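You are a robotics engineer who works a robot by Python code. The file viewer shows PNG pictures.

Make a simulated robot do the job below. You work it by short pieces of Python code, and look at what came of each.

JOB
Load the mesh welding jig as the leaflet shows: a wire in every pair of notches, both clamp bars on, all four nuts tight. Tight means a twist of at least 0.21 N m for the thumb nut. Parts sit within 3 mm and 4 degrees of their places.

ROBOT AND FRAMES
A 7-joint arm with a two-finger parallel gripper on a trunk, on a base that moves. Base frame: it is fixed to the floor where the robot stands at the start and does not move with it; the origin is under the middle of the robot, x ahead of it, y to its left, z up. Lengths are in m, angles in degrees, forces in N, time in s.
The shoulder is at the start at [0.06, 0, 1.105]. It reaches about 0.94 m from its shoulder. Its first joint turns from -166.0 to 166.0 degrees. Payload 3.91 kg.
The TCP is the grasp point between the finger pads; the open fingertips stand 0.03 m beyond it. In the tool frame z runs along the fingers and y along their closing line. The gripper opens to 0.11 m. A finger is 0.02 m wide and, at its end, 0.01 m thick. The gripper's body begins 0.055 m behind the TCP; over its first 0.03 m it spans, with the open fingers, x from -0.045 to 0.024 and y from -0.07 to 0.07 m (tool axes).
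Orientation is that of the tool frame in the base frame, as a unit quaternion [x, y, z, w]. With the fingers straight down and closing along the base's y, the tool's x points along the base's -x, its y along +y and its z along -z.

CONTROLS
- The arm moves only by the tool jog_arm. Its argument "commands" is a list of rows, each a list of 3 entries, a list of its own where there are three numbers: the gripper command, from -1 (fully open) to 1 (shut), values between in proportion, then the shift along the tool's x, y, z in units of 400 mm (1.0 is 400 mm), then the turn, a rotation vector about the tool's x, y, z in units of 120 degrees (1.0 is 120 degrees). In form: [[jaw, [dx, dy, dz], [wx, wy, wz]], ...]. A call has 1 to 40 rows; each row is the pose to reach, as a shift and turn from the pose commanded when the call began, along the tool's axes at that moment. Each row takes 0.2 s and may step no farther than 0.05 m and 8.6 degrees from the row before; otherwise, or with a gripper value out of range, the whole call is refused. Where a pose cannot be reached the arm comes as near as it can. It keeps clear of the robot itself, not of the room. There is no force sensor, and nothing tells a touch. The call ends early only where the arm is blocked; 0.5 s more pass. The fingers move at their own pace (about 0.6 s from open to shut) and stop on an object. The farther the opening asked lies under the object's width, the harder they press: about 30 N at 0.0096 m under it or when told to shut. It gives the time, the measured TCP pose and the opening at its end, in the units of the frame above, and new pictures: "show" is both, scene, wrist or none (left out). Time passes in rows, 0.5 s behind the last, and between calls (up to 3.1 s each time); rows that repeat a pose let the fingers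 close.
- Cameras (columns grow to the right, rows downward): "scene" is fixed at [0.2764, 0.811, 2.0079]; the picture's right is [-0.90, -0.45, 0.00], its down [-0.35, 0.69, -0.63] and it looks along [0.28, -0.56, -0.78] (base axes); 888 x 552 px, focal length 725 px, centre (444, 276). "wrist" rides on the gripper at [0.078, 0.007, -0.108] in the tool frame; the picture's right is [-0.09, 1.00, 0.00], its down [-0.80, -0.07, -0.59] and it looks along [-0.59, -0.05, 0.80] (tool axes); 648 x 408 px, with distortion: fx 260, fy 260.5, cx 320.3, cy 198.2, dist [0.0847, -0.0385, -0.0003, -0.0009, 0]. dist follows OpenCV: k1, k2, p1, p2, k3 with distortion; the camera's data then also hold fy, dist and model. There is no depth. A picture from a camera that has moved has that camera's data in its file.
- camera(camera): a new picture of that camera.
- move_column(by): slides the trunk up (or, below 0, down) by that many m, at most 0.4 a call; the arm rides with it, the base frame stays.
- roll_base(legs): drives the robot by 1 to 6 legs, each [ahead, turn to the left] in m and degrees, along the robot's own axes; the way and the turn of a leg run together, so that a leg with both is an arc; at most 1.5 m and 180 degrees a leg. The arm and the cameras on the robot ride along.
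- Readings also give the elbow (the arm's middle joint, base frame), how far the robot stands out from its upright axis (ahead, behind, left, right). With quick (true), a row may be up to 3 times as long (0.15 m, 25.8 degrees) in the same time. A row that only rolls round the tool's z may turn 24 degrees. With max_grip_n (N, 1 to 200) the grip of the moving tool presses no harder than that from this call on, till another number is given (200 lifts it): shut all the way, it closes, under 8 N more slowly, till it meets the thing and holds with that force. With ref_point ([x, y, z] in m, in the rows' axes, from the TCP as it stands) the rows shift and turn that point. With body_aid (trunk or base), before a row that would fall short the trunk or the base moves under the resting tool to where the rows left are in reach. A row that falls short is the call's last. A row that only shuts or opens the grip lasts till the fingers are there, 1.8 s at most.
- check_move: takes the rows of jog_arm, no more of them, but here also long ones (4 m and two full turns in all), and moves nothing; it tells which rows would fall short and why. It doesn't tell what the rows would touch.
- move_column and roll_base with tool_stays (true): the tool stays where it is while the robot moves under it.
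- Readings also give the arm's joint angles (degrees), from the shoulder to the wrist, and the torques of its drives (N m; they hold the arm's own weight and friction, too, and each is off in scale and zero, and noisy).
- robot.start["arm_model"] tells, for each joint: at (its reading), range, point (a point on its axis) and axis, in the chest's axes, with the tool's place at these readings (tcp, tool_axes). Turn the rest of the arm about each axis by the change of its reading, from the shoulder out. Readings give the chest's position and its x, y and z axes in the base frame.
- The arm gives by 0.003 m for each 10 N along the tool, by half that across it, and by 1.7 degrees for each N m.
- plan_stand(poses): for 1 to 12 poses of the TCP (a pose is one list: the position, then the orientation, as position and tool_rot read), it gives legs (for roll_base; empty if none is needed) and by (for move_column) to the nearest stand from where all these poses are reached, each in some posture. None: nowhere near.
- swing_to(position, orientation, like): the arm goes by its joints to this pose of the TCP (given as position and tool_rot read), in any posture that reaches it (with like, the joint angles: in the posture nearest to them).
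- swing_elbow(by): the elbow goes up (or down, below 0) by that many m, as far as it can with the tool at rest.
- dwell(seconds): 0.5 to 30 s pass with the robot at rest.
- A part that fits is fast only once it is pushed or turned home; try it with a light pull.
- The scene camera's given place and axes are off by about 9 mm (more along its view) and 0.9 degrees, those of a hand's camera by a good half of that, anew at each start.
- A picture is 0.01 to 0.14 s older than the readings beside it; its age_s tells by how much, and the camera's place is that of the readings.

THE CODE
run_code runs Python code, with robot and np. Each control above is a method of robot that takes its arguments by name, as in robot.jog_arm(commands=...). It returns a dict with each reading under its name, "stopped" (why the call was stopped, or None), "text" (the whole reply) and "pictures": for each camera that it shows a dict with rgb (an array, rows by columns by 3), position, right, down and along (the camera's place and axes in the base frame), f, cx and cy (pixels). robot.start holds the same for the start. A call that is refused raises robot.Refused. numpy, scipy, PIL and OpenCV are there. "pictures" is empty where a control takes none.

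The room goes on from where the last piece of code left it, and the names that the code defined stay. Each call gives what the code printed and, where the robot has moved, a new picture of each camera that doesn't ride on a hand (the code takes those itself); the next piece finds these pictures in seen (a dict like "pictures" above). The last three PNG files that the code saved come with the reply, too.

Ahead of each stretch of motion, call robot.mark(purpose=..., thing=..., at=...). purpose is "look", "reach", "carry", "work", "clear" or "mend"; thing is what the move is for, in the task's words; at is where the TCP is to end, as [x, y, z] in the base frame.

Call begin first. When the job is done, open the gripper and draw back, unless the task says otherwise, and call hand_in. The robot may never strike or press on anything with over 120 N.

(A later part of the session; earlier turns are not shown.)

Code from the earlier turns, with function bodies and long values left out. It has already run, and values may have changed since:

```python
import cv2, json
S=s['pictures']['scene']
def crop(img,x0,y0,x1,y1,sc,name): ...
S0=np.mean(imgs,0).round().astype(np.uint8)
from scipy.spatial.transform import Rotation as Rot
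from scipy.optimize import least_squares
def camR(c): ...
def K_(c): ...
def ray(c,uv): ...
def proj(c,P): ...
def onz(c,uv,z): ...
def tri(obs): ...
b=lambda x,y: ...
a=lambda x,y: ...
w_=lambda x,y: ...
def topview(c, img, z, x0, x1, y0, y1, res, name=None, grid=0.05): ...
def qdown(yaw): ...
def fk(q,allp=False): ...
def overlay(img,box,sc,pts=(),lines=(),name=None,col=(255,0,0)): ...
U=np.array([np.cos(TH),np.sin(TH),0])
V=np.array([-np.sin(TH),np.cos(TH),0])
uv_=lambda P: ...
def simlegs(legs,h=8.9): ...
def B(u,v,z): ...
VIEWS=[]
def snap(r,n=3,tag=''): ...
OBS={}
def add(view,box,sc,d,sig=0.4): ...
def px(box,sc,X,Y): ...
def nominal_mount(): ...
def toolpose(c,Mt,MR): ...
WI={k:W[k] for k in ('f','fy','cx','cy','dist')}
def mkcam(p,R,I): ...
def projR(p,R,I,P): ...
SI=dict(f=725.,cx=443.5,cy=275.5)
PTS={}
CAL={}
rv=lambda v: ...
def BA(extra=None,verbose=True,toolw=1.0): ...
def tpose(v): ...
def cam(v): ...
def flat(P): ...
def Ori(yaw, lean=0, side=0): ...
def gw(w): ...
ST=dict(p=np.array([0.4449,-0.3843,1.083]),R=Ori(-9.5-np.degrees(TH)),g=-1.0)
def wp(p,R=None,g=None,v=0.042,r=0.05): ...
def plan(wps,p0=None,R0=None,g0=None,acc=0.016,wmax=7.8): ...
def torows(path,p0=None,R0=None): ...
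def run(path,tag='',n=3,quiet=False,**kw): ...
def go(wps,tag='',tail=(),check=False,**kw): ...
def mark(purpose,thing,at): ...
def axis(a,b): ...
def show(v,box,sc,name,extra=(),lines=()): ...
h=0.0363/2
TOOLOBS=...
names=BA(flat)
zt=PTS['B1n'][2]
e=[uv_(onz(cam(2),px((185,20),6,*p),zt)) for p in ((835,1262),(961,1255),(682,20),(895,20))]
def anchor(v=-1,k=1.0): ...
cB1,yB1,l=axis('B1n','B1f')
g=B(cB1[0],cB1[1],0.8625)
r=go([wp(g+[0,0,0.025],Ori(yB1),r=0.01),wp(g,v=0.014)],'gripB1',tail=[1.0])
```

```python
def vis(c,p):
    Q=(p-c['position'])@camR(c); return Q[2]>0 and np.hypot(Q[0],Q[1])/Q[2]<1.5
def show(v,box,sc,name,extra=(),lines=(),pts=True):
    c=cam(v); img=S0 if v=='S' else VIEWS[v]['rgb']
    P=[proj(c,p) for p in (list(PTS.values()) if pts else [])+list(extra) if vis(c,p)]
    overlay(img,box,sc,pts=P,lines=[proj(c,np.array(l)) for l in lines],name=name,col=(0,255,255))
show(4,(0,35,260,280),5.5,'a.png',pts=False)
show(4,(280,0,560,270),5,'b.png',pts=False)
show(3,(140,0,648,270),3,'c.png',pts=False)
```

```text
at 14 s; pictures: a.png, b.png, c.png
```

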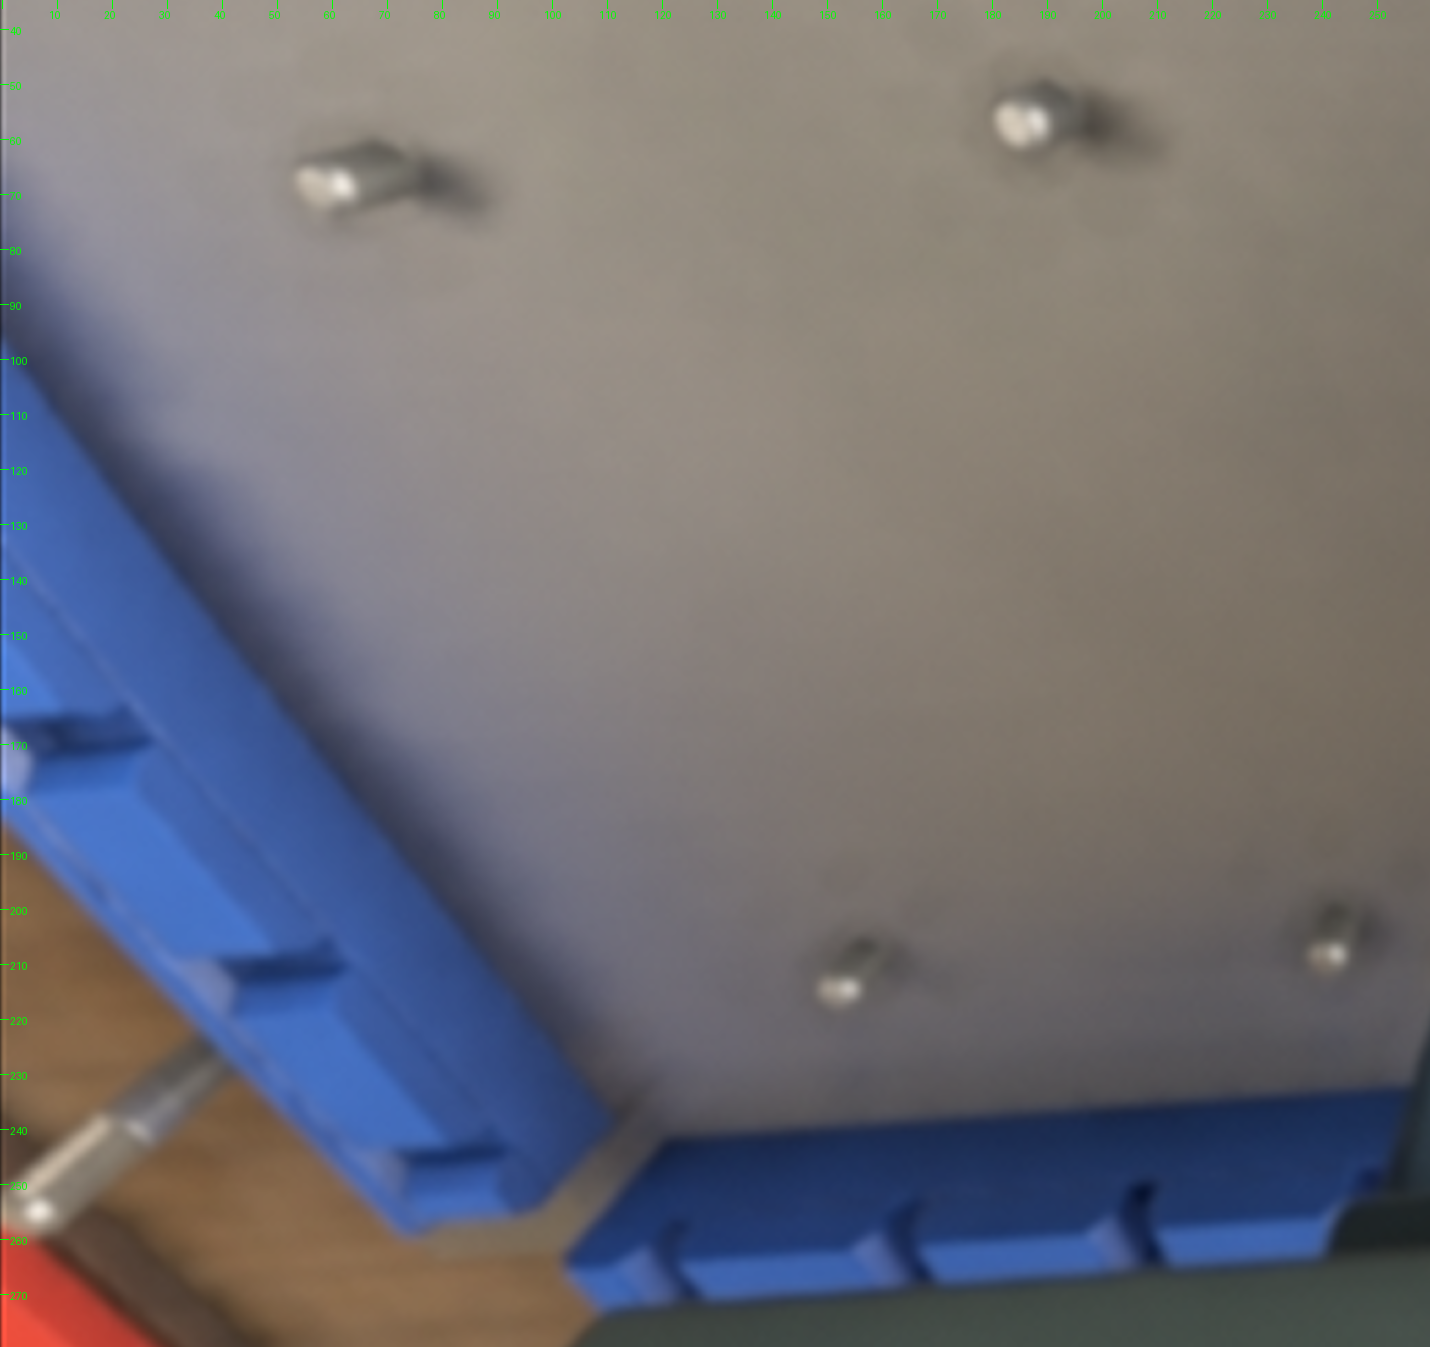

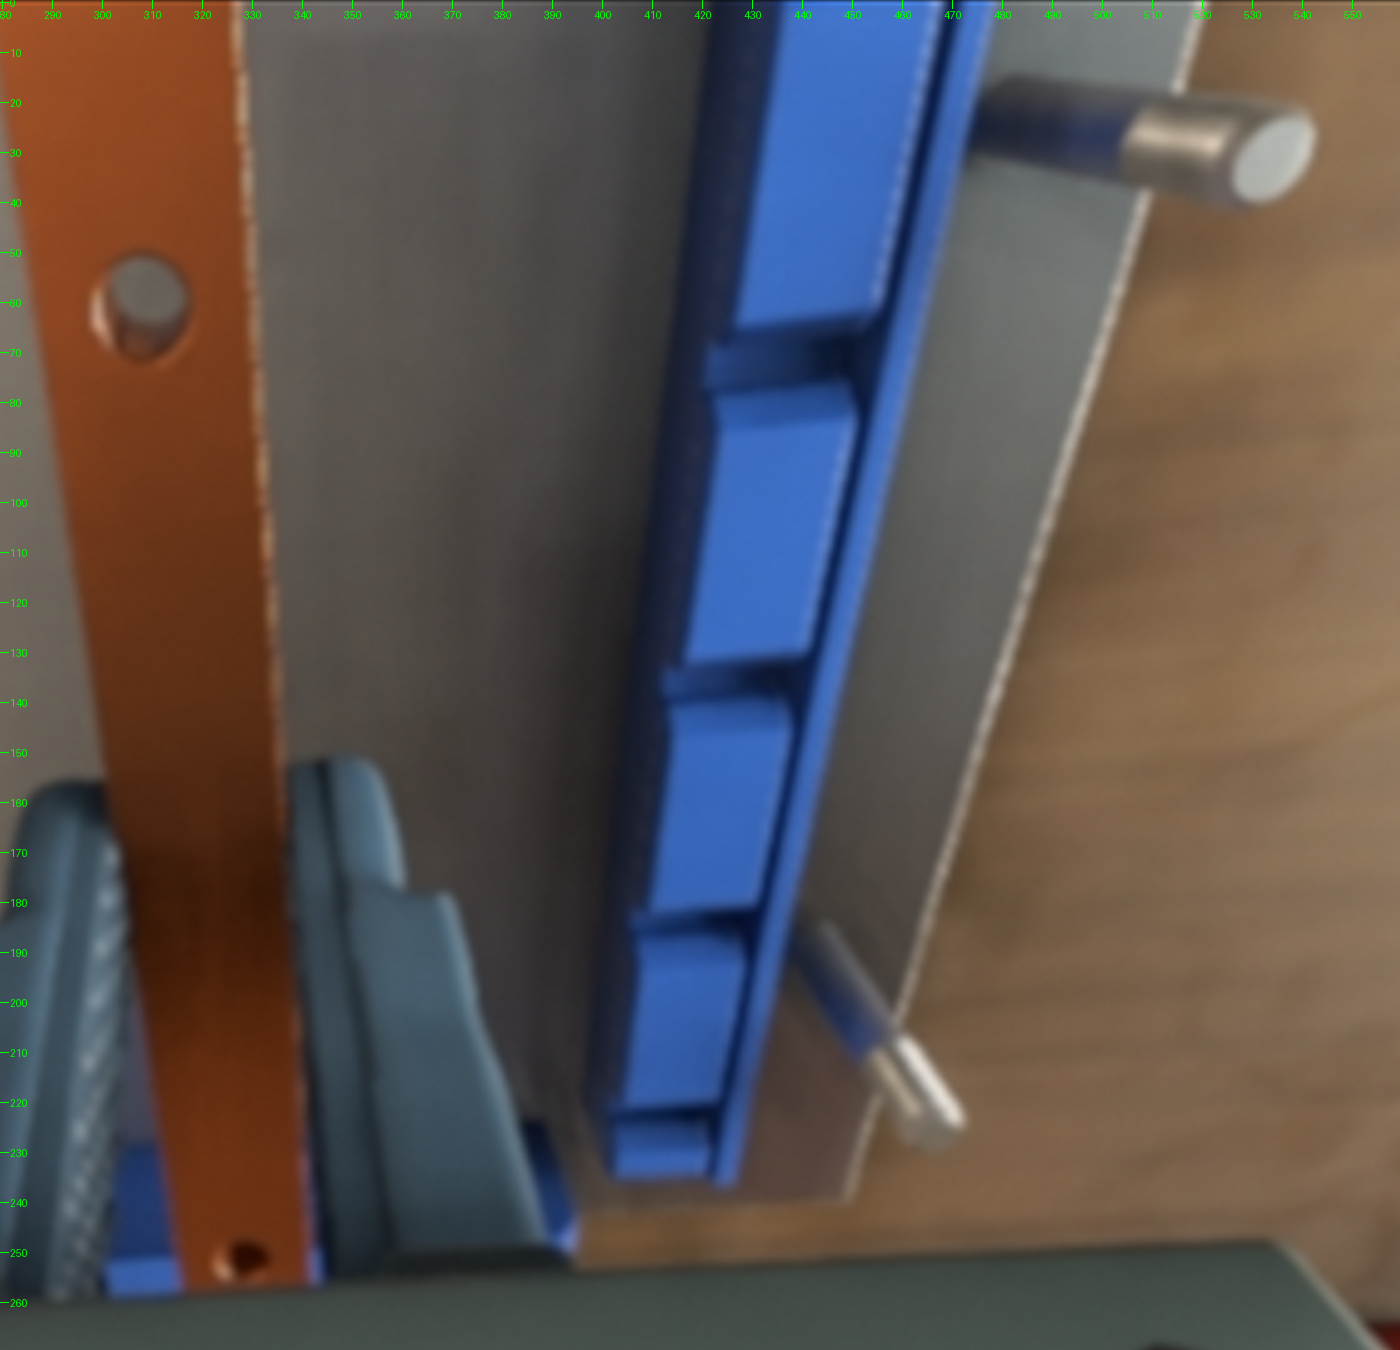

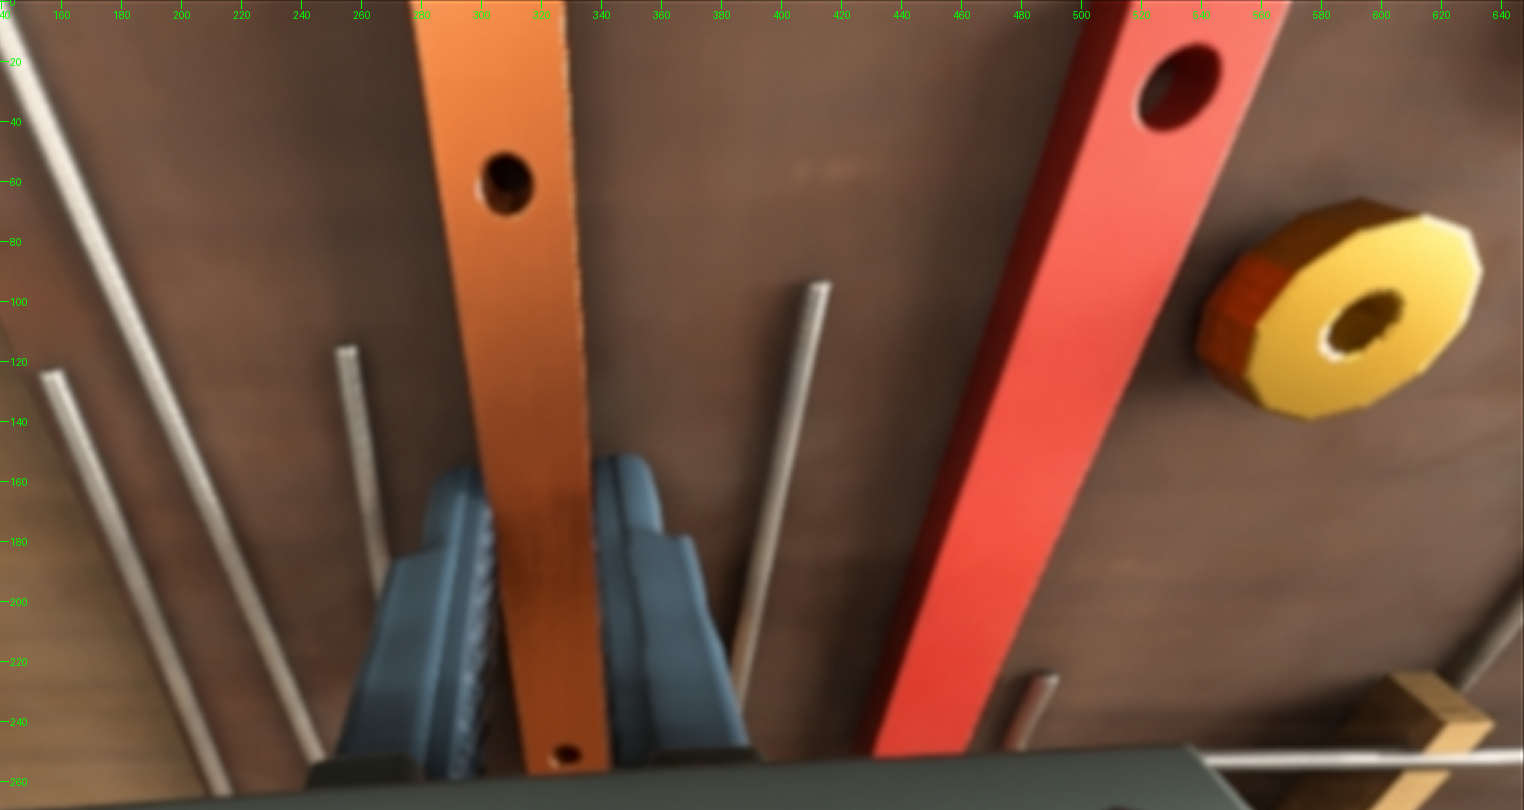

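```python
add(3,(140,0),3,dict(L1n=(51,371),L2n=(346,347),L3n=(820,283),S5n=(1047,677)),0.6)
add(3,(140,0),3,dict(R1n=(1178,87),nB=(1362,323)),0.5)
add(4,(0,35),5.5,dict(pnr=(316,187),pnm=(1014,125),pfr=(836,993),pfm=(1325,959)),0.5)
add(4,(0,35),5.5,dict(sfr=(20,1213)),1.2)
add(4,(280,0),5,dict(snl=(1273,160)),0.4); add(4,(280,0),5,dict(sfl=(935,1132),Pfl=(850,1200)),0.6)
TOOLOBS=[([np.sign(t[0][0])*0.0095,t[0][1],t[0][2]],t[1],t[2]) for t in TOOLOBS]
JN={'pnr':(0,-1,-1),'pnm':(0,-1,0),'pnl':(0,-1,1),'pfr':(0,1,-1),'pfm':(0,1,0),'pfl':(0,1,1),'snr':(1,-1,-1),'snl':(1,-1,1),'sfr':(1,1,-1),'sfl':(1,1,1),'Pnr':(2,-1,-1),'Pnl':(2,-1,1),'Pfr':(2,1,-1),'Pfl':(2,1,1)}
JIG={}
def jigfit(P):
    ks=[k for k in JN if k in P]; Q=np.array([[P[k]@U,P[k]@V] for k in ks]); yaw=JIG.get('yaw',0.)
    for it in range(3):
        e1=np.array([np.cos(yaw),np.sin(yaw)]); e2=np.array([-e1[1],e1[0]])
        A=np.zeros((len(ks),2,9))
        for i,k in enumerate(ks):
            g,a_,b_=JN[k]; A[i,:,0:2]=np.eye(2); A[i,:,2+2*g]=a_*e1; A[i,:,3+2*g]=b_*e2
            d=Q[i]-np.array([0.606,0.328]); A[i,:,8]=[-d[1],d[0]]
        x=np.linalg.lstsq(A.reshape(-1,9),Q.ravel(),rcond=None)[0]; yaw+=x[8]
    return x,yaw,A.reshape(-1,9)@x-Q.ravel()
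def cons(P):
    x,yaw,e=jigfit(P)
    return list(flat(P))+list(e/0.0002)
names=BA(cons)
x,yaw,e=jigfit(PTS); JIG.update(c=x[:2],yaw=yaw,x=x); print(x,np.degrees(yaw))
for k in names: print(k,uv_(PTS[k]),np.round(CAL['sd'][k],1))
p3,R3=tpose(3); zt=PTS['B1n'][2]
hn=R3.T@(onz(cam(3),px((280,0),5,141,308),zt)-p3); hf=R3.T@(onz(cam(3),px((280,0),5,241,1260),zt)-p3)
print(hn,hf,np.linalg.norm(hn-hf))
```

```text
cost 25.295614191531264 n 304 144
mount [ 0.2517 -4.1112  7.336  -8.0085 -5.5143  2.8315] [0.2863 0.2921 0.5095 1.5772 1.4123 1.0488] -> [ 0.076   0.0068 -0.0999]
scene [ 8.4075 -4.1412 -6.9822 10.857   3.3846 -4.7637] [4.7189 4.3425 3.1684 2.8152 3.091  2.161 ]
0 rms 0.26 [] [-0.2 -0.3  0.2 -0.1 -0.1  0.3]
1 rms 0.29 [] [ 0.1  0.4 -0.1 -0.3  0.3 -0.4]
2 rms 0.17 [] [ 0.5  0.3 -0.2 -0.1 -0.4 -0.2]
3 rms 0.28 [] [-0.3 -0.3  0.1  0.1  0.2  0.5]
4 rms 0.36 [('sfr', [-0.4, 1.3])] [ 0.1 -0.1 -0.1  0.2 -0.3  0.3]
S rms 0.22 [] 
tool [[-0.1, 0.1], [-0.0, 0.7], [0.1, -0.4], [-0.1, -0.1], [0.8, 0.1], [0.8, 0.1], [-0.9, -0.4], [-0.4, 0.5]]
[0.6054 0.3311 0.0571 0.0764 0.0569 0.1712 0.1217 0.19   0.    ] -0.3573021028814536
nA [ 0.5874 -0.3494  0.8426] [0.6 0.5 0.8]
nB [ 0.6582 -0.2797  0.8427] [0.5 0.4 0.7]
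nC [ 0.6148 -0.2336  0.8426] [0.6 0.5 0.7]
R1n [ 0.6286 -0.3151  0.837 ] [0.4 0.4 0.7]
B1n [ 0.6349 -0.402   0.8421] [0.4 0.4 1. ]
B1f [ 0.7492 -0.395   0.8421] [0.8 0.4 1. ]
S2n [ 0.5772 -0.4721  0.8297] [1.  1.1 1. ]
S2f [ 0.7864 -0.4556  0.8298] [1.6 1.6 1. ]
L2n [ 0.6607 -0.4319  0.8297] [0.5 0.5 1. ]
L3n [ 0.6528 -0.3542  0.8297] [0.5 0.4 0.9]
S5n [ 0.7393 -0.2887  0.8296] [0.9 0.6 0.9]
S6n [ 0.5353 -0.1985  0.8297] [0.9 0.9 1. ]
S6f [ 0.746  -0.1996  0.8297] [1.4 1.2 1. ]
S9r [ 0.7182 -0.1803  0.8425] [0.7 0.8 0.8]
L8r [ 0.7525 -0.2705  0.8425] [0.9 0.6 0.8]
L7r [ 0.7806 -0.2709  0.8426] [0.9 0.6 0.8]
R2n [0.6002 0.0556 0.837 ] [0.6 0.7 0.7]
S10l [0.6361 0.0317 0.8426] [1.  0.9 0.8]
S9l [0.7204 0.0309 0.8426] [1.2 1.1 0.9]
L8l [0.7553 0.0307 0.8426] [1.2 1.1 0.9]
Pfr [0.7259 0.1404 0.8302] [0.8 0.7 0.9]
L1n [ 0.6642 -0.4822  0.8297] [0.5 0.7 1. ]
S10r [ 0.6348 -0.1799  0.8425] [1.3 1.3 0.9]
Pnr [0.4824 0.1419 0.8297] [0.7 0.7 0.9]
pnr [0.5478 0.2551 0.8401] [0.5 0.7 0.8]
pnm [0.5483 0.3314 0.84  ] [0.5 0.5 0.9]
pfm [0.6625 0.3308 0.84  ] [0.6 0.5 0.9]
pfl [0.663  0.4071 0.8399] [0.7 0.7 0.9]
snr [0.5474 0.1603 0.8781] [0.6 0.8 0.8]
pfr [0.662  0.2544 0.8401] [0.6 0.7 0.9]
sfr [0.6612 0.1596 0.8778] [0.6 0.8 0.9]
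sfl [0.6634 0.5019 0.8778] [0.8 0.6 0.8]
snl [0.5495 0.5027 0.8783] [0.5 0.6 0.9]
Pfl [0.7283 0.5204 0.8301] [0.8 0.7 0.9]
[ 0.0563 -0.0003  0.0192] [-0.0581 -0.0009  0.0191] 0.11446604783945213
at 14 s; pictures: none, as the robot has not moved
```

```python
from scipy.ndimage import map_coordinates, gaussian_filter1d
def prof(img,c,P0,dirv,offs):
    uv=proj(c,P0[None]+offs[:,None]*dirv[None])
    return np.stack([map_coordinates(img[...,k].astype(float),[uv[:,1],uv[:,0]],order=3,mode='nearest') for k in range(3)],-1)
def edge(img,c,P0,dirv,lo,hi,key=None):
    offs=np.arange(lo,hi,0.00005); pr=prof(img,c,P0,dirv,offs)
    if key is not None: pr=key(pr)[:,None]
    g=np.linalg.norm(gaussian_filter1d(pr,3,axis=0,order=1),axis=1); return offs[np.argmax(g)]
redness=lambda p:p[:,0]-p[:,2]
p4,R4=tpose(4); c4=cam(4)
for xx in (0.075,0.065,0.045,0.035,0.025,0.015):
    P0=p4+R4@np.array([xx,0,0.0197])
    a_=edge(VIEWS[4]['rgb'],c4,P0,R4[:,1],-0.013,-0.006,redness); b_=edge(VIEWS[4]['rgb'],c4,P0,R4[:,1],0.006,0.013,redness)
    print(xx,round(a_*1e3,2),round(b_*1e3,2),round((a_+b_)*500,2))
def fitG(first=3,apply=True,last=None):
    vs=[v for v in range(first,len(VIEWS)) if 'cmd' in VIEWS[v] and not VIEWS[v].get('contact')]
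    c0=ST['p'].copy()
    def res(x):
        Rg=rv(x[3:]*1e-3); o=[]
        for v in vs:
            p,R=tpose(v); pc,Rc=VIEWS[v]['cmd']
            o+=list((Rg@(pc-c0)+c0+x[:3]*1e-3-p)/0.0006)+list(Rot.from_matrix(Rg@Rc@R.T).as_rotvec()/0.003)
        return o
    s=least_squares(res,np.zeros(6),loss='soft_l1',f_scale=2); Rg=rv(s.x[3:]*1e-3); t=s.x[:3]*1e-3
    if apply:
        for c in VIEWS:
            if 'cmd' in c: c['cmd']=(Rg@(c['cmd'][0]-c0)+c0+t,Rg@c['cmd'][1])
        ST['p']=c0+t; ST['R']=Rg@ST['R']
    print('G',s.x)
    for v in vs[-(last or 99):]:
        p,R=tpose(v); pc,Rc=VIEWS[v]['cmd']; print('  ',v,VIEWS[v]['tag'],np.round(uv_(p-pc)*1e3,1),np.round(uv_(np.degrees(Rot.from_matrix(R@Rc.T).as_rotvec())),2))
fitG()
```

```text
0.075 -9.0 9.05 0.02
0.065 -9.05 9.0 -0.03
0.045 -9.05 9.0 -0.03
0.035 -9.1 9.05 -0.03
0.025 -9.25 9.0 -0.13
0.015 -9.2 9.1 -0.05
G [-2.076   1.133  -1.0987 -0.1748 -0.9199  2.9024]
   3 gripB1 [ 0.2 -1.  -0.2] [-0.09  0.08  0.08]
   4 hoverPinL [-0.2  1.   0.2] [-0.13 -0.1  -0.13]
at 14 s; pictures: none, as the robot has not moved
```

```python
def J(a,b,z):
    y=JIG['yaw']; return B(JIG['c'][0]+a*np.cos(y)-b*np.sin(y),JIG['c'][1]+a*np.sin(y)+b*np.cos(y),z)
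def toJ(P):
    q=uv_(P); d=q[:2]-JIG['c']; y=JIG['yaw']; return np.array([d[0]*np.cos(y)+d[1]*np.sin(y),-d[0]*np.sin(y)+d[1]*np.cos(y),q[2]])
jy=lambda:np.degrees(JIG['yaw'])
t=J(-0.0007,0.0764-0.0006,0.8765)
go([wp(t+[0,0,0.012],Ori(jy()),r=0.01),wp(t,v=0.01)],'abovePinL')
show(5,(0,0,648,290),2.4,'a.png')
show(5,(275,25,345,95),12,'b.png',extra=[J(-0.0571,0.0764,0.84)])
```

```text
v5 abovePinL rows 4 t 15.2 at [0.6049 0.4078 0.8769] err mm [-0.3  0.9  0.4] fk [1.  0.3 1.1] deg [-0.13 -0.14 -0.04] grip 0.0176 
    q [-45.1, 51.3, 10.5, 86.8, -12.3, 43.0, 60.5] tq [0.67, -24.05, 0.39, -6.85, -0.1, 0.21, -0.1] chest z 1.105
at 15 s; pictures: scene, a.png, b.png
```

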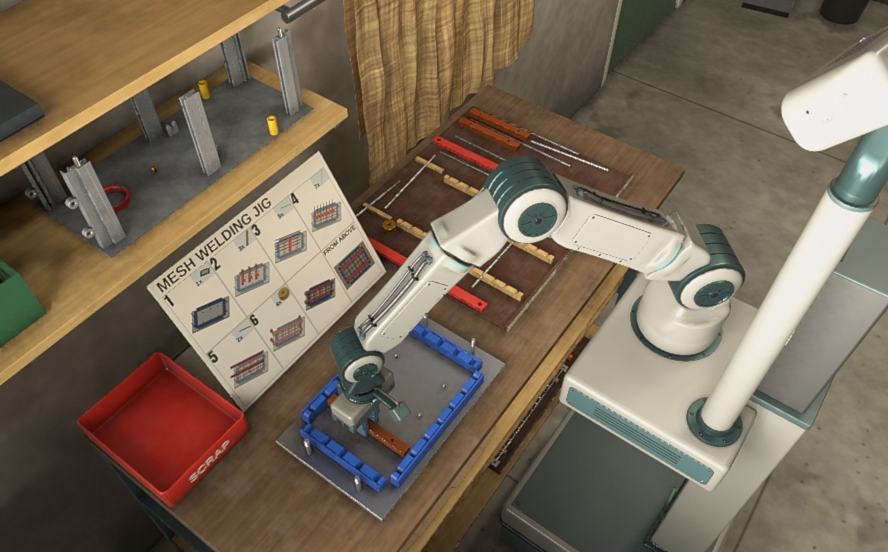

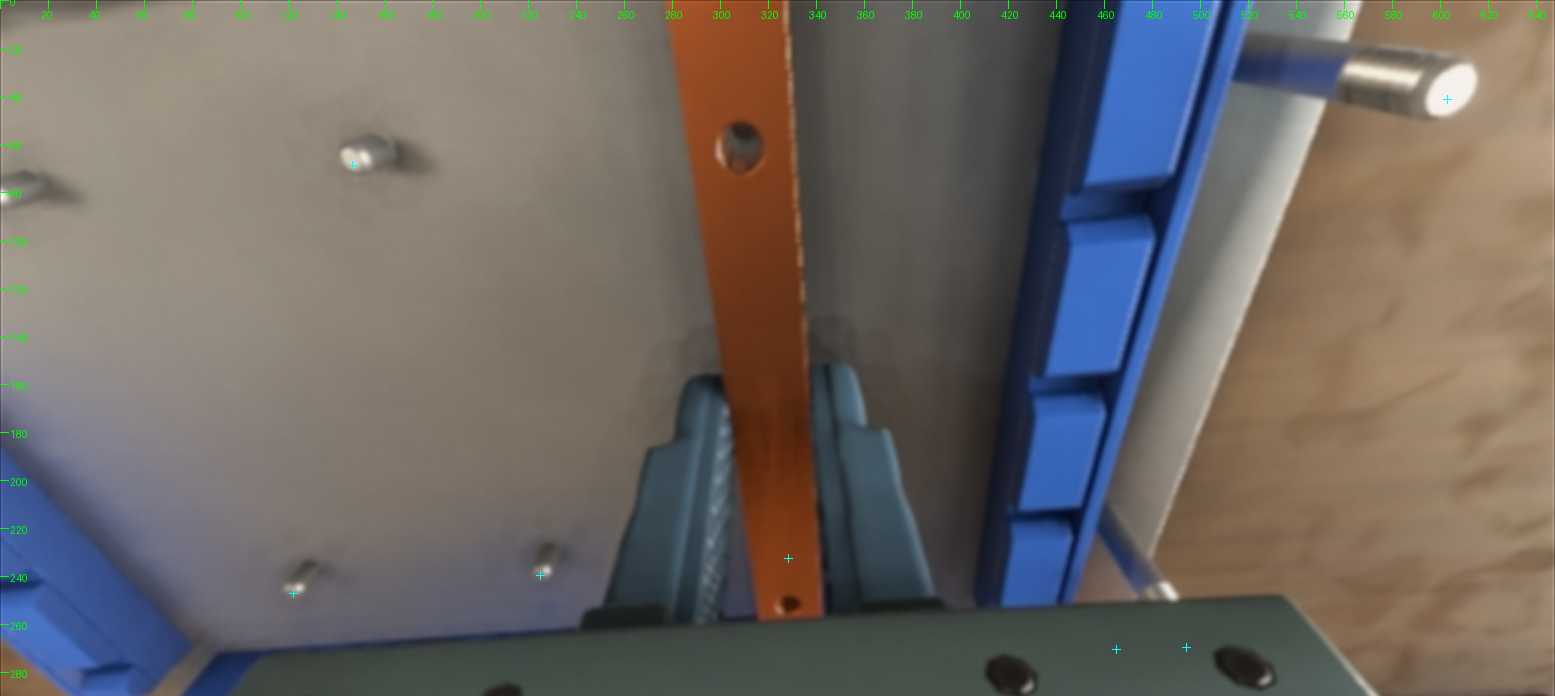

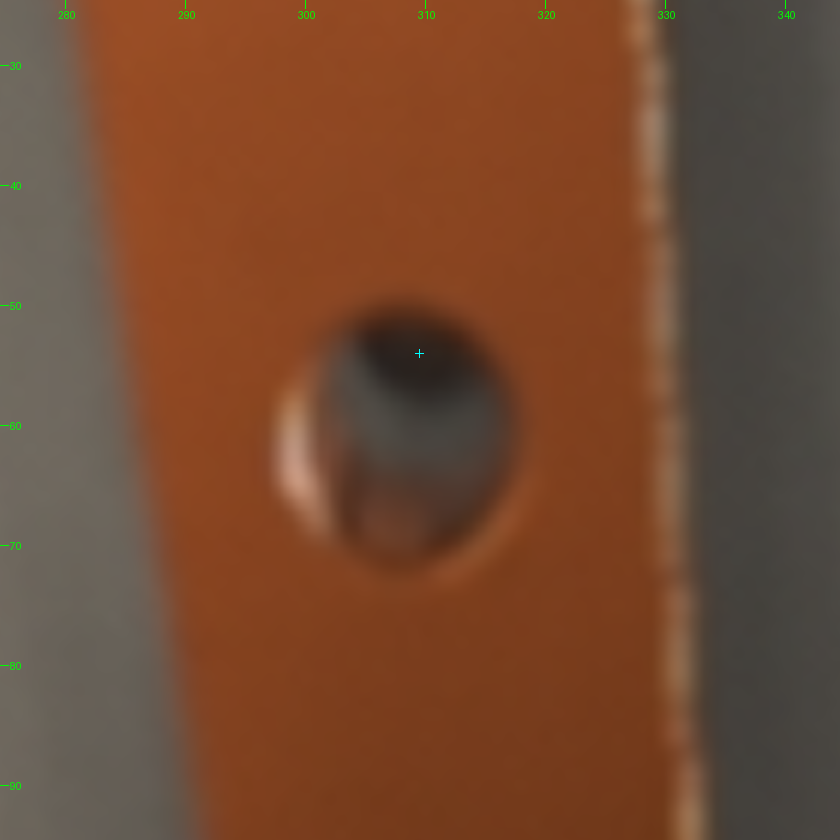

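```python
show(5,(110,40,250,260),6,'a.png',pts=False)
show(5,(560,5,640,65),10,'b.png',pts=False)
```

```text
at 15 s; pictures: a.png, b.png
```

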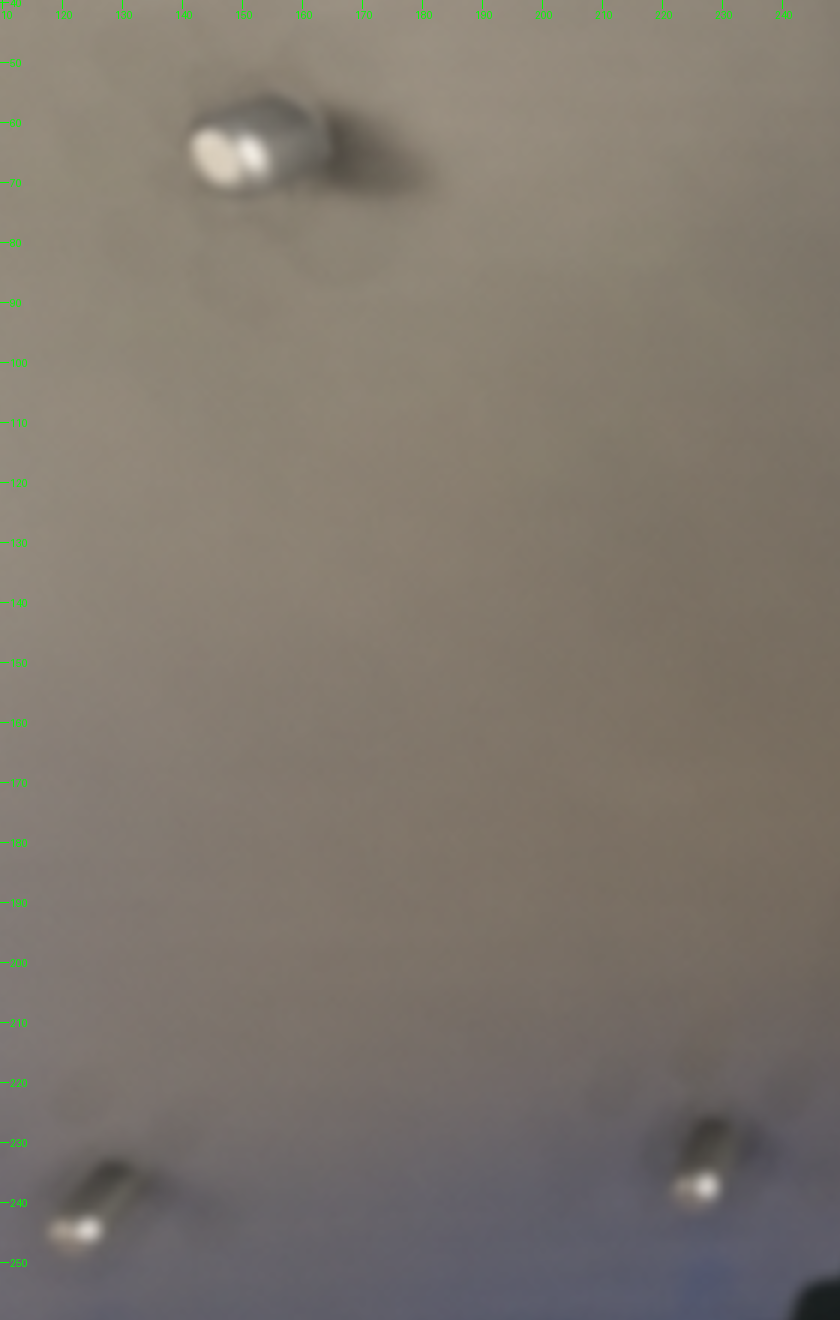

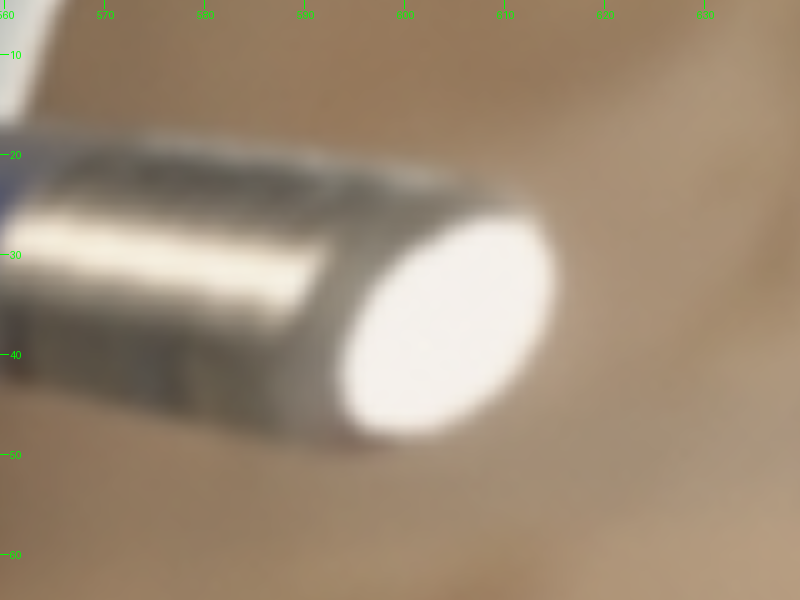

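```python
add(5,(110,40),6,dict(pnm=(215,157)),0.3); add(5,(110,40),6,dict(pfr=(69,1238),pfm=(690,1194)),0.6)
add(5,(560,5),10,dict(snl=(448,326)),0.3); add(5,(275,25),12,dict(pnl=(421,318)),0.8)
def toolpose(c,Mt,MR):
    R2=camR(c)@MR.T; pf,Rf=fk(c['q']); pf=CH['p']+CH['R']@pf if c['tag']!='start' else c['chest']+c['chestR']@pf
    if c['tag']!='start': pf[2]+=c['chest'][2]-1.105 if abs(c['chest'][2]-1.105)>0.0012 else 0
    Rf=(CH['R'] if c['tag']!='start' else c['chestR'])@Rf
    Rm=Rot.from_matrix(np.array([c['tR'],R2,Rf])).mean(weights=[1,1,1]).as_matrix()
    p2=c['position']-Rm@Mt
    return (c['tp']+p2+0.7*pf)/2.7,Rm
CH=dict(p=np.mean([c['chest'] for c in VIEWS[1:]],0),R=Rot.from_matrix(np.array([c['chestR'] for c in VIEWS[1:]])).mean().as_matrix())
print([ (c['chest'].tolist(),c['chestR'][1,0]) for c in VIEWS[1:]])
import inspect
src_old="np.array([.35,.35,.35,1.3,1.3,1.3])"
def BA(extra=None,verbose=True,toolw=1.0,free=None):
    Mt,MR=CAL['nom']
    cnt={}
    for v,k in OBS: cnt[k]=cnt.get(k,0)+1
    names=[k for k in cnt if cnt[k]>=2]; vs=sorted({v for v,k in OBS if v!='S' and cnt[k]>=2})
    TP={v:toolpose(VIEWS[v],Mt,MR) for v in vs}
    for k in names:
        if k not in PTS: PTS[k]=tri([(cam(v),OBS[(v,kk)][0]) for v,kk in OBS if kk==k])[0]
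    ni={k:i for i,k in enumerate(names)}
    grp={v:[(k,)+OBS[(vv,k)] for vv,k in OBS if vv==v and k in ni] for v in vs+['S']}
    G={v:(np.array([ni[g[0]] for g in l]),np.array([g[1] for g in l]),np.array([g[2] for g in l])) for v,l in grp.items()}
    TO=(np.array([t[0] for t in TOOLOBS]),np.array([t[1] for t in TOOLOBS]),np.array([t[2] for t in TOOLOBS]))
    SR=camR(S); nv=len(vs)
    rq=lambda v:cv2.Rodrigues(np.ascontiguousarray(v))[0]
    def un(x):
        mt=Mt+MR@x[0:3]*1e-3; mR=MR@rq(x[3:6]*1e-3)
        cams={'S':(S['position']+SR@x[6:9]*1e-3,SR@rq(x[9:12]*1e-3),SI)}; tps={}
        for i,v in enumerate(vs):
            d=x[12+6*i:18+6*i]*1e-3; p=TP[v][0]+d[:3]; R=TP[v][1]@rq(d[3:]); tps[v]=(p,R)
            cams[v]=(p+R@mt,R@mR,WI)
        return mt,mR,cams,tps,x[12+6*nv:].reshape(-1,3)*1e-3
    def res(x):
        mt,mR,cams,tps,P=un(x)
        o=[x[0:3]/np.array([4,4,7]),x[3:6]/8,x[6:9]/np.array([7,7,12]),x[9:12]/14,(x[12:12+6*nv].reshape(-1,6)/np.array([.5,.5,.5,1.5,1.5,1.5])).ravel()]
        for v,(ii,uv,sg) in G.items(): o.append(((projR(*cams[v],P[ii])-uv)/sg[:,None]).ravel())
        o.append(toolw*((projR(mt,mR,WI,TO[0])-TO[1])/TO[2][:,None]).ravel())
        if extra: o.append(np.array(extra({k:P[i] for k,i in ni.items()})))
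        return np.concatenate(o)
    x0=np.r_[CAL.get('x',np.zeros(12)),np.zeros(6*nv),np.array([PTS[k] for k in names]).ravel()*1e3]
    s=least_squares(res,x0,loss='soft_l1',f_scale=2.0,max_nfev=15)
    mt,mR,cams,tps,P=un(s.x); CAL.update(x=s.x[:12],mt=mt,mR=mR,S=mkcam(*cams['S']))
    cov=np.linalg.inv(s.jac.T@s.jac); sd=np.sqrt(np.diag(cov))
    for k,i in ni.items(): PTS[k]=P[i]
    for v in vs: VIEWS[v]['ba']=tps[v]
    CAL['sd']={k:sd[12+6*nv+3*i:15+6*nv+3*i] for k,i in ni.items()}
    if verbose:
        print('cost',s.cost,'n',len(s.fun),len(s.x)); print('mount',s.x[:6],sd[:6],'->',mt); print('scene',s.x[6:12])
        for v,(ii,uv,sg) in G.items():
            e=projR(*cams[v],P[ii])-uv; print(v,'rms %.2f'%np.sqrt((e**2).mean()),[(names[i],np.round(ee,1).tolist()) for i,ee in zip(ii,e) if np.abs(ee).max()>0.9], '' if v=='S' else np.round(s.x[12+6*vs.index(v):18+6*vs.index(v)],1))
        print('tool',np.round(projR(mt,mR,WI,TO[0])-TO[1],1).tolist())
    x,yaw,e=jigfit(PTS); JIG.update(c=x[:2],yaw=yaw,x=x); print('jig',x,np.degrees(yaw),'z pin/stud/plate',PTS['pnm'][2],PTS['snl'][2],PTS['Pnr'][2],'wire',PTS['L3n'][2],'bar',PTS['B1n'][2])
    return names
CAL['nom']=nominal_mount(); print(CAL['nom'])
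names=BA(cons)
fitG(apply=False)
p5,R5=tpose(5); p3,R3=tpose(3); zt=PTS['B1n'][2]
hn=R3.T@(onz(cam(3),px((275,25),12,399,440),zt)-p3); hf=R3.T@(onz(cam(3),px((280,0),5,241,1260),zt)-p3)
print(hn,hf,toJ(p5),toJ(p5+R5@hn),toJ(p5+R5@hf),toJ(ST['p']))
```

```text
[([0.1729, -0.0749, 1.1049], np.float64(-0.165)), ([0.1728, -0.075, 1.1049], np.float64(-0.1652)), ([0.1728, -0.075, 1.1049], np.float64(-0.1652)), ([0.1731, -0.0745, 1.105], np.float64(-0.1653)), ([0.173, -0.0745, 1.105], np.float64(-0.1652))]
(array([ 0.0771,  0.0068, -0.1085]), array([[-0.0873, -0.8014, -0.5917],
       [ 0.9962, -0.0704, -0.0515],
       [-0.0004, -0.5939,  0.8045]]))
cost 22.349903453092892 n 325 153
mount [ 0.129  -4.1217  7.5786 -7.2002 -5.3464  2.6476] [0.2976 0.3163 0.5098 1.7783 1.5014 1.1041] -> [ 0.0759  0.0068 -0.0999]
scene [ 8.4734 -4.0151 -6.092  10.8486  3.4912 -5.3175]
0 rms 0.23 [] [-0.3 -0.4  0.3 -0.5 -0.2  0.6]
1 rms 0.28 [] [ 0.1  0.5 -0.  -0.   0.3 -0.5]
2 rms 0.15 [] [ 0.4  0.3 -0.2  0.  -0.3 -0.1]
3 rms 0.25 [] [-0.3 -0.3  0.1  0.1  0.2  0.4]
4 rms 0.35 [('sfr', [-0.4, 1.2])] [-0.3  0.1 -0.2  0.2 -0.3  0.2]
5 rms 0.06 [] [ 0.4 -0.2 -0.  -0.   0.   0. ]
S rms 0.21 [] 
tool [[-0.1, 0.0], [-0.0, 0.7], [0.1, -0.4], [-0.1, -0.0], [0.8, 0.1], [0.8, 0.1], [-0.9, -0.4], [-0.4, 0.5]]
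jig [0.605  0.331  0.0571 0.0764 0.0569 0.171  0.1218 0.1899 0.    ] -0.35336200757444536 z pin/stud/plate 0.8401660219985987 0.8783333349847208 0.8296711532763731 wire 0.8296435628283702 bar 0.8420195140583789
G [ 0.1495  0.1817  0.1666  0.1725 -0.7303 -0.181 ]
   3 gripB1 [ 0.2 -0.9 -0.3] [-0.07  0.11  0.07]
   4 hoverPinL [-0.4  0.7  0.1] [-0.14 -0.09 -0.14]
   5 abovePinL [0.5 0.6 0.5] [-0.12 -0.14 -0.02]
[ 0.0563 -0.0004  0.0192] [-0.058  -0.0008  0.0191] [0.0002 0.0765 0.877 ] [-0.0561  0.0762  0.8577] [0.0583 0.0756 0.8581] [-0.0003  0.076   0.8765]
at 15 s; pictures: none, as the robot has not moved
```

```python
t=J(-0.0014,0.0760,0.8628)
r=go([wp(t+[0,0,0.0115],v=0.004,r=0.001),wp(t,v=0.006)],'seatB1')
VIEWS[-1]['contact']=True
show(6,(0,0,648,290),2.4,'a.png',pts=False)
show(6,(275,25,345,95),12,'b.png',extra=[J(-0.0571,0.0764,0.84)])
```

```text
v6 seatB1 rows 3 t 16.1 at [0.6036 0.4077 0.8647] err mm [-0.4  0.8  1.9] fk [ 0.2 -0.2  1.7] deg [-0.07 -0.06  0.05] grip 0.0176 
    q [-45.4, 52.5, 10.2, 87.0, -12.4, 41.6, 60.7] tq [0.54, -21.02, 1.05, -5.67, 0.14, 0.55, -0.21] chest z 1.1051
at 16 s; pictures: scene, a.png, b.png
```

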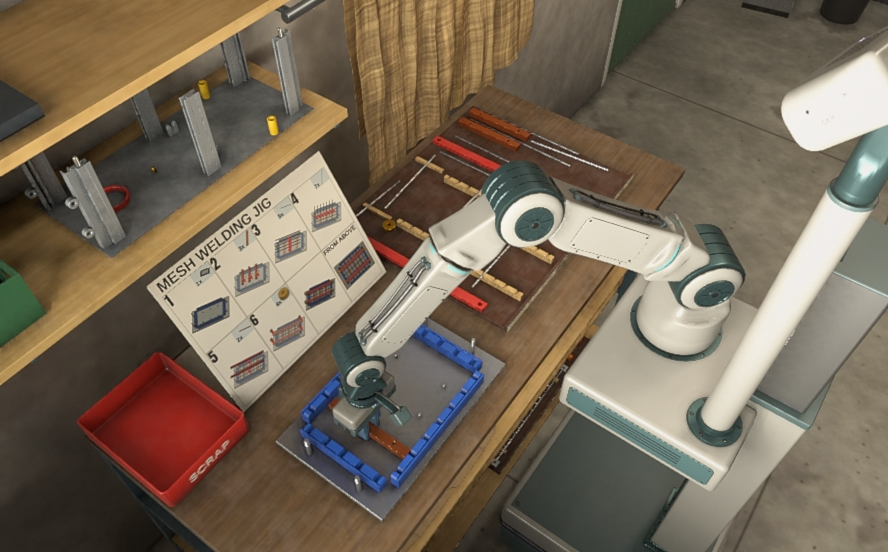

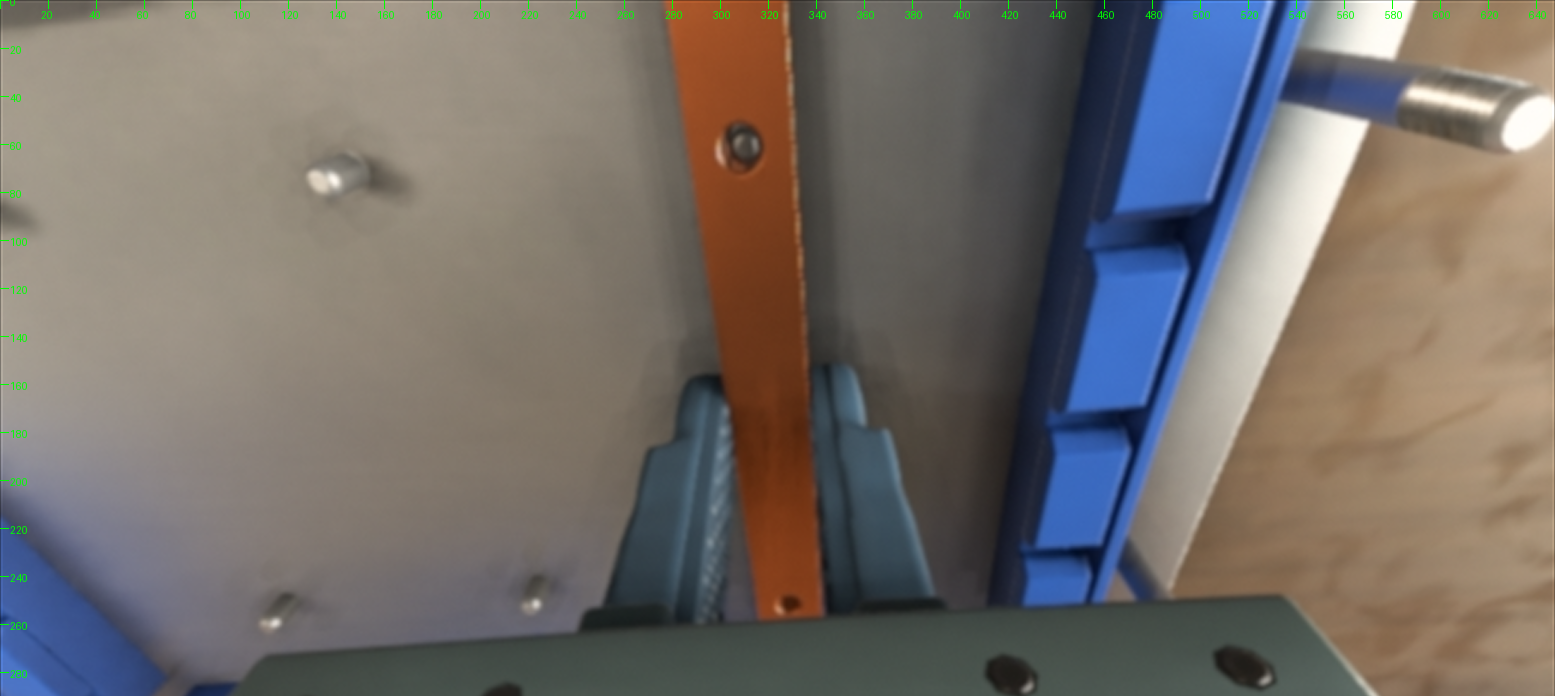

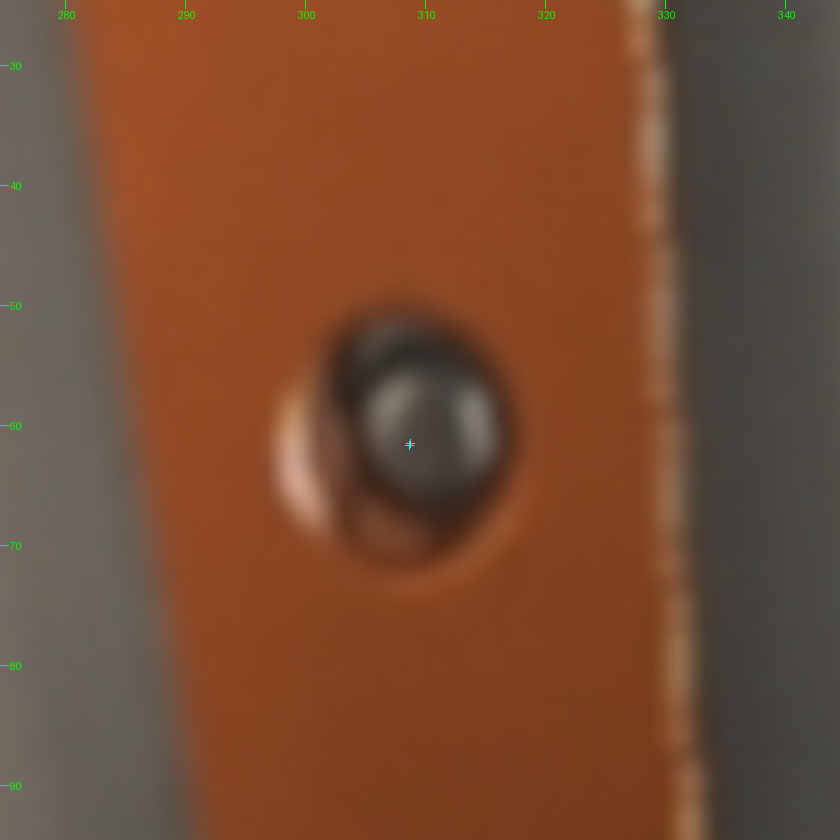

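```python
add(6,(275,25),12,dict(pnl=(432,425)),0.6)
ZB=PTS['B1n'][2]
for k in ('B2n','B2f','B3n','B3f'): PTS[k]=onz(cam('S'),OBS[('S',k)][0],ZB)
for k in ('L2f','L3f','S5f'): PTS[k]=onz(cam('S'),OBS[('S',k)][0],PTS['L3n'][2])
print(axis('B2n','B2f'),axis('B3n','B3f'),axis('L2n','L2f'),axis('L3n','L3f'),axis('S5n','S5f'),axis('S2n','S2f'))
def TCP(F,R): return F-0.03*R[:,2]
def hold(g,n=1): return [(ST['p'].copy(),ST['R'].copy(),g)]*n
def leave(w,wps,tag,purpose,thing,at,prev,up=0.03,**kw):
    # open, rise, and flow on to the next thing
    mark('clear',prev,ST['p']+[0,0,up])
    r=robot.jog_arm(commands=torows(hold(gw(w)))[:1]) if False else None
    path=hold(gw(w))+plan(wps,g0=gw(w))
    k=robot.check_move(commands=torows(path[:40]))
    if 'every row is in reach' not in k['text']: print('CHECK',k['text']); return None
    mark(purpose,thing,at)
    return run(path,tag,**kw)
c,y,l=axis('B2n','B2f'); R=Ori(y,15); F=B(c[0],c[1],0.8355)
t=TCP(F,R)+[0,0,0.055]
p=ST['p']
leave(0.030,[wp(p+[0,0,0.10],r=0.06),wp(B(0.70,0.0,0.985),r=0.2),wp(t+[0,0,0.05],R,r=0.05),wp(t)],'hoverB2','reach','second support bar',TCP(F,R),'support bar')
show(len(VIEWS)-1,(0,0,648,290),2.4,'a.png')
```

```text
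(array([ 0.8833, -0.4109,  0.842 ]), np.float64(-1.3535086171218906), np.float64(0.11593768611356227)) (array([ 0.8832, -0.4588,  0.842 ]), np.float64(-0.2409032810934379), np.float64(0.11439869640902797)) (array([ 0.8105, -0.4357,  0.8296]), np.float64(-1.5055927685904669), np.float64(0.29960156501324264)) (array([ 0.8027, -0.3571,  0.8296]), np.float64(-1.1155698171447368), np.float64(0.29985021928187994)) (array([ 0.8439, -0.2881,  0.8296]), np.float64(0.3156037815698683), np.float64(0.20951743170656695)) (array([ 0.6818, -0.4638,  0.8297]), np.float64(4.5814875422724795), np.float64(0.20966676144683377))
v7 hoverB2 rows 28 t 22.7 at [ 0.8766 -0.4114  0.9184] err mm [ 1.  -0.7 -1. ] fk [ 2.1 -1.2 -0.8] deg [-0.12  0.21  0.1 ] grip 0.0295 
    q [36.3, 63.8, 11.7, 53.6, -3.7, 50.4, -29.6] tq [0.43, -25.35, -0.07, -7.47, -0.1, -0.14, -0.07] chest z 1.105
at 23 s; pictures: scene, a.png
```

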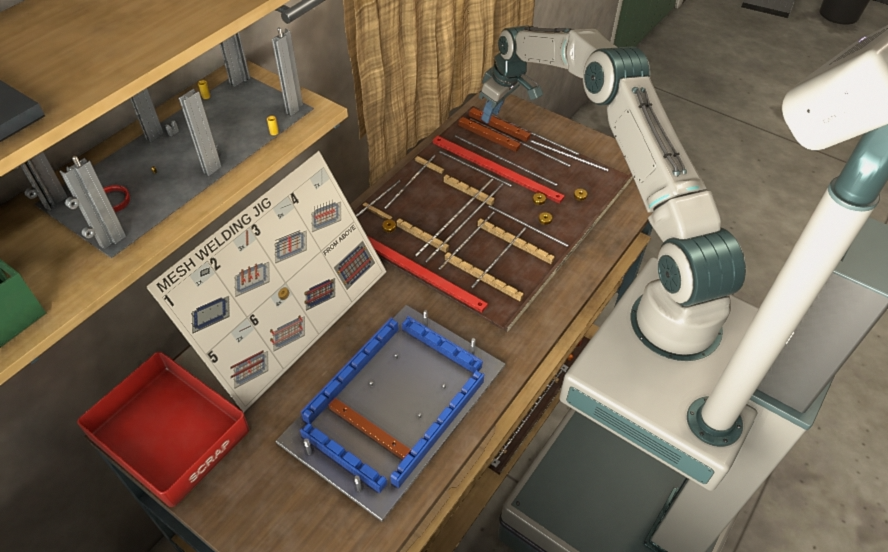

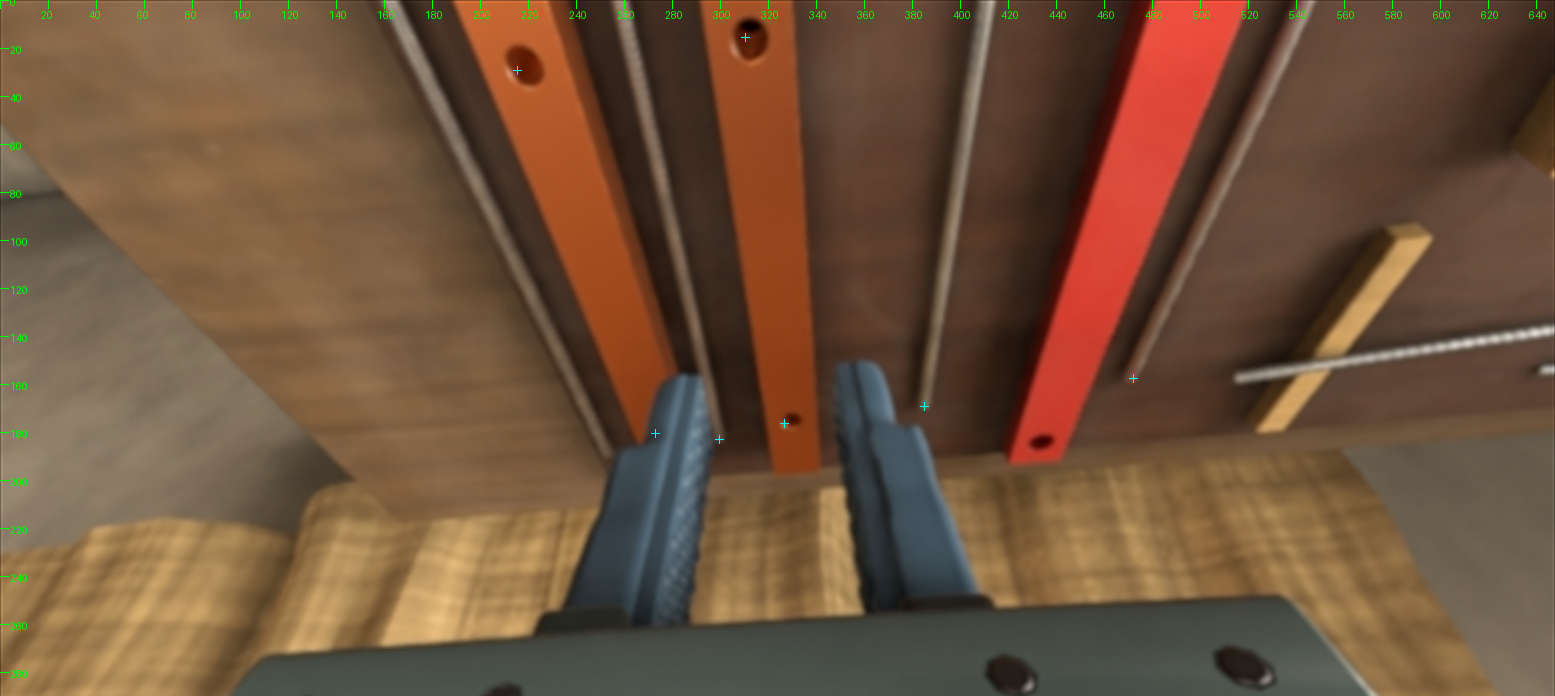

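```python
show(7,(190,0,400,210),6.5,'a.png',pts=False)
show(7,(410,80,648,210),6,'b.png',pts=False)
```

```text
at 23 s; pictures: a.png, b.png
```

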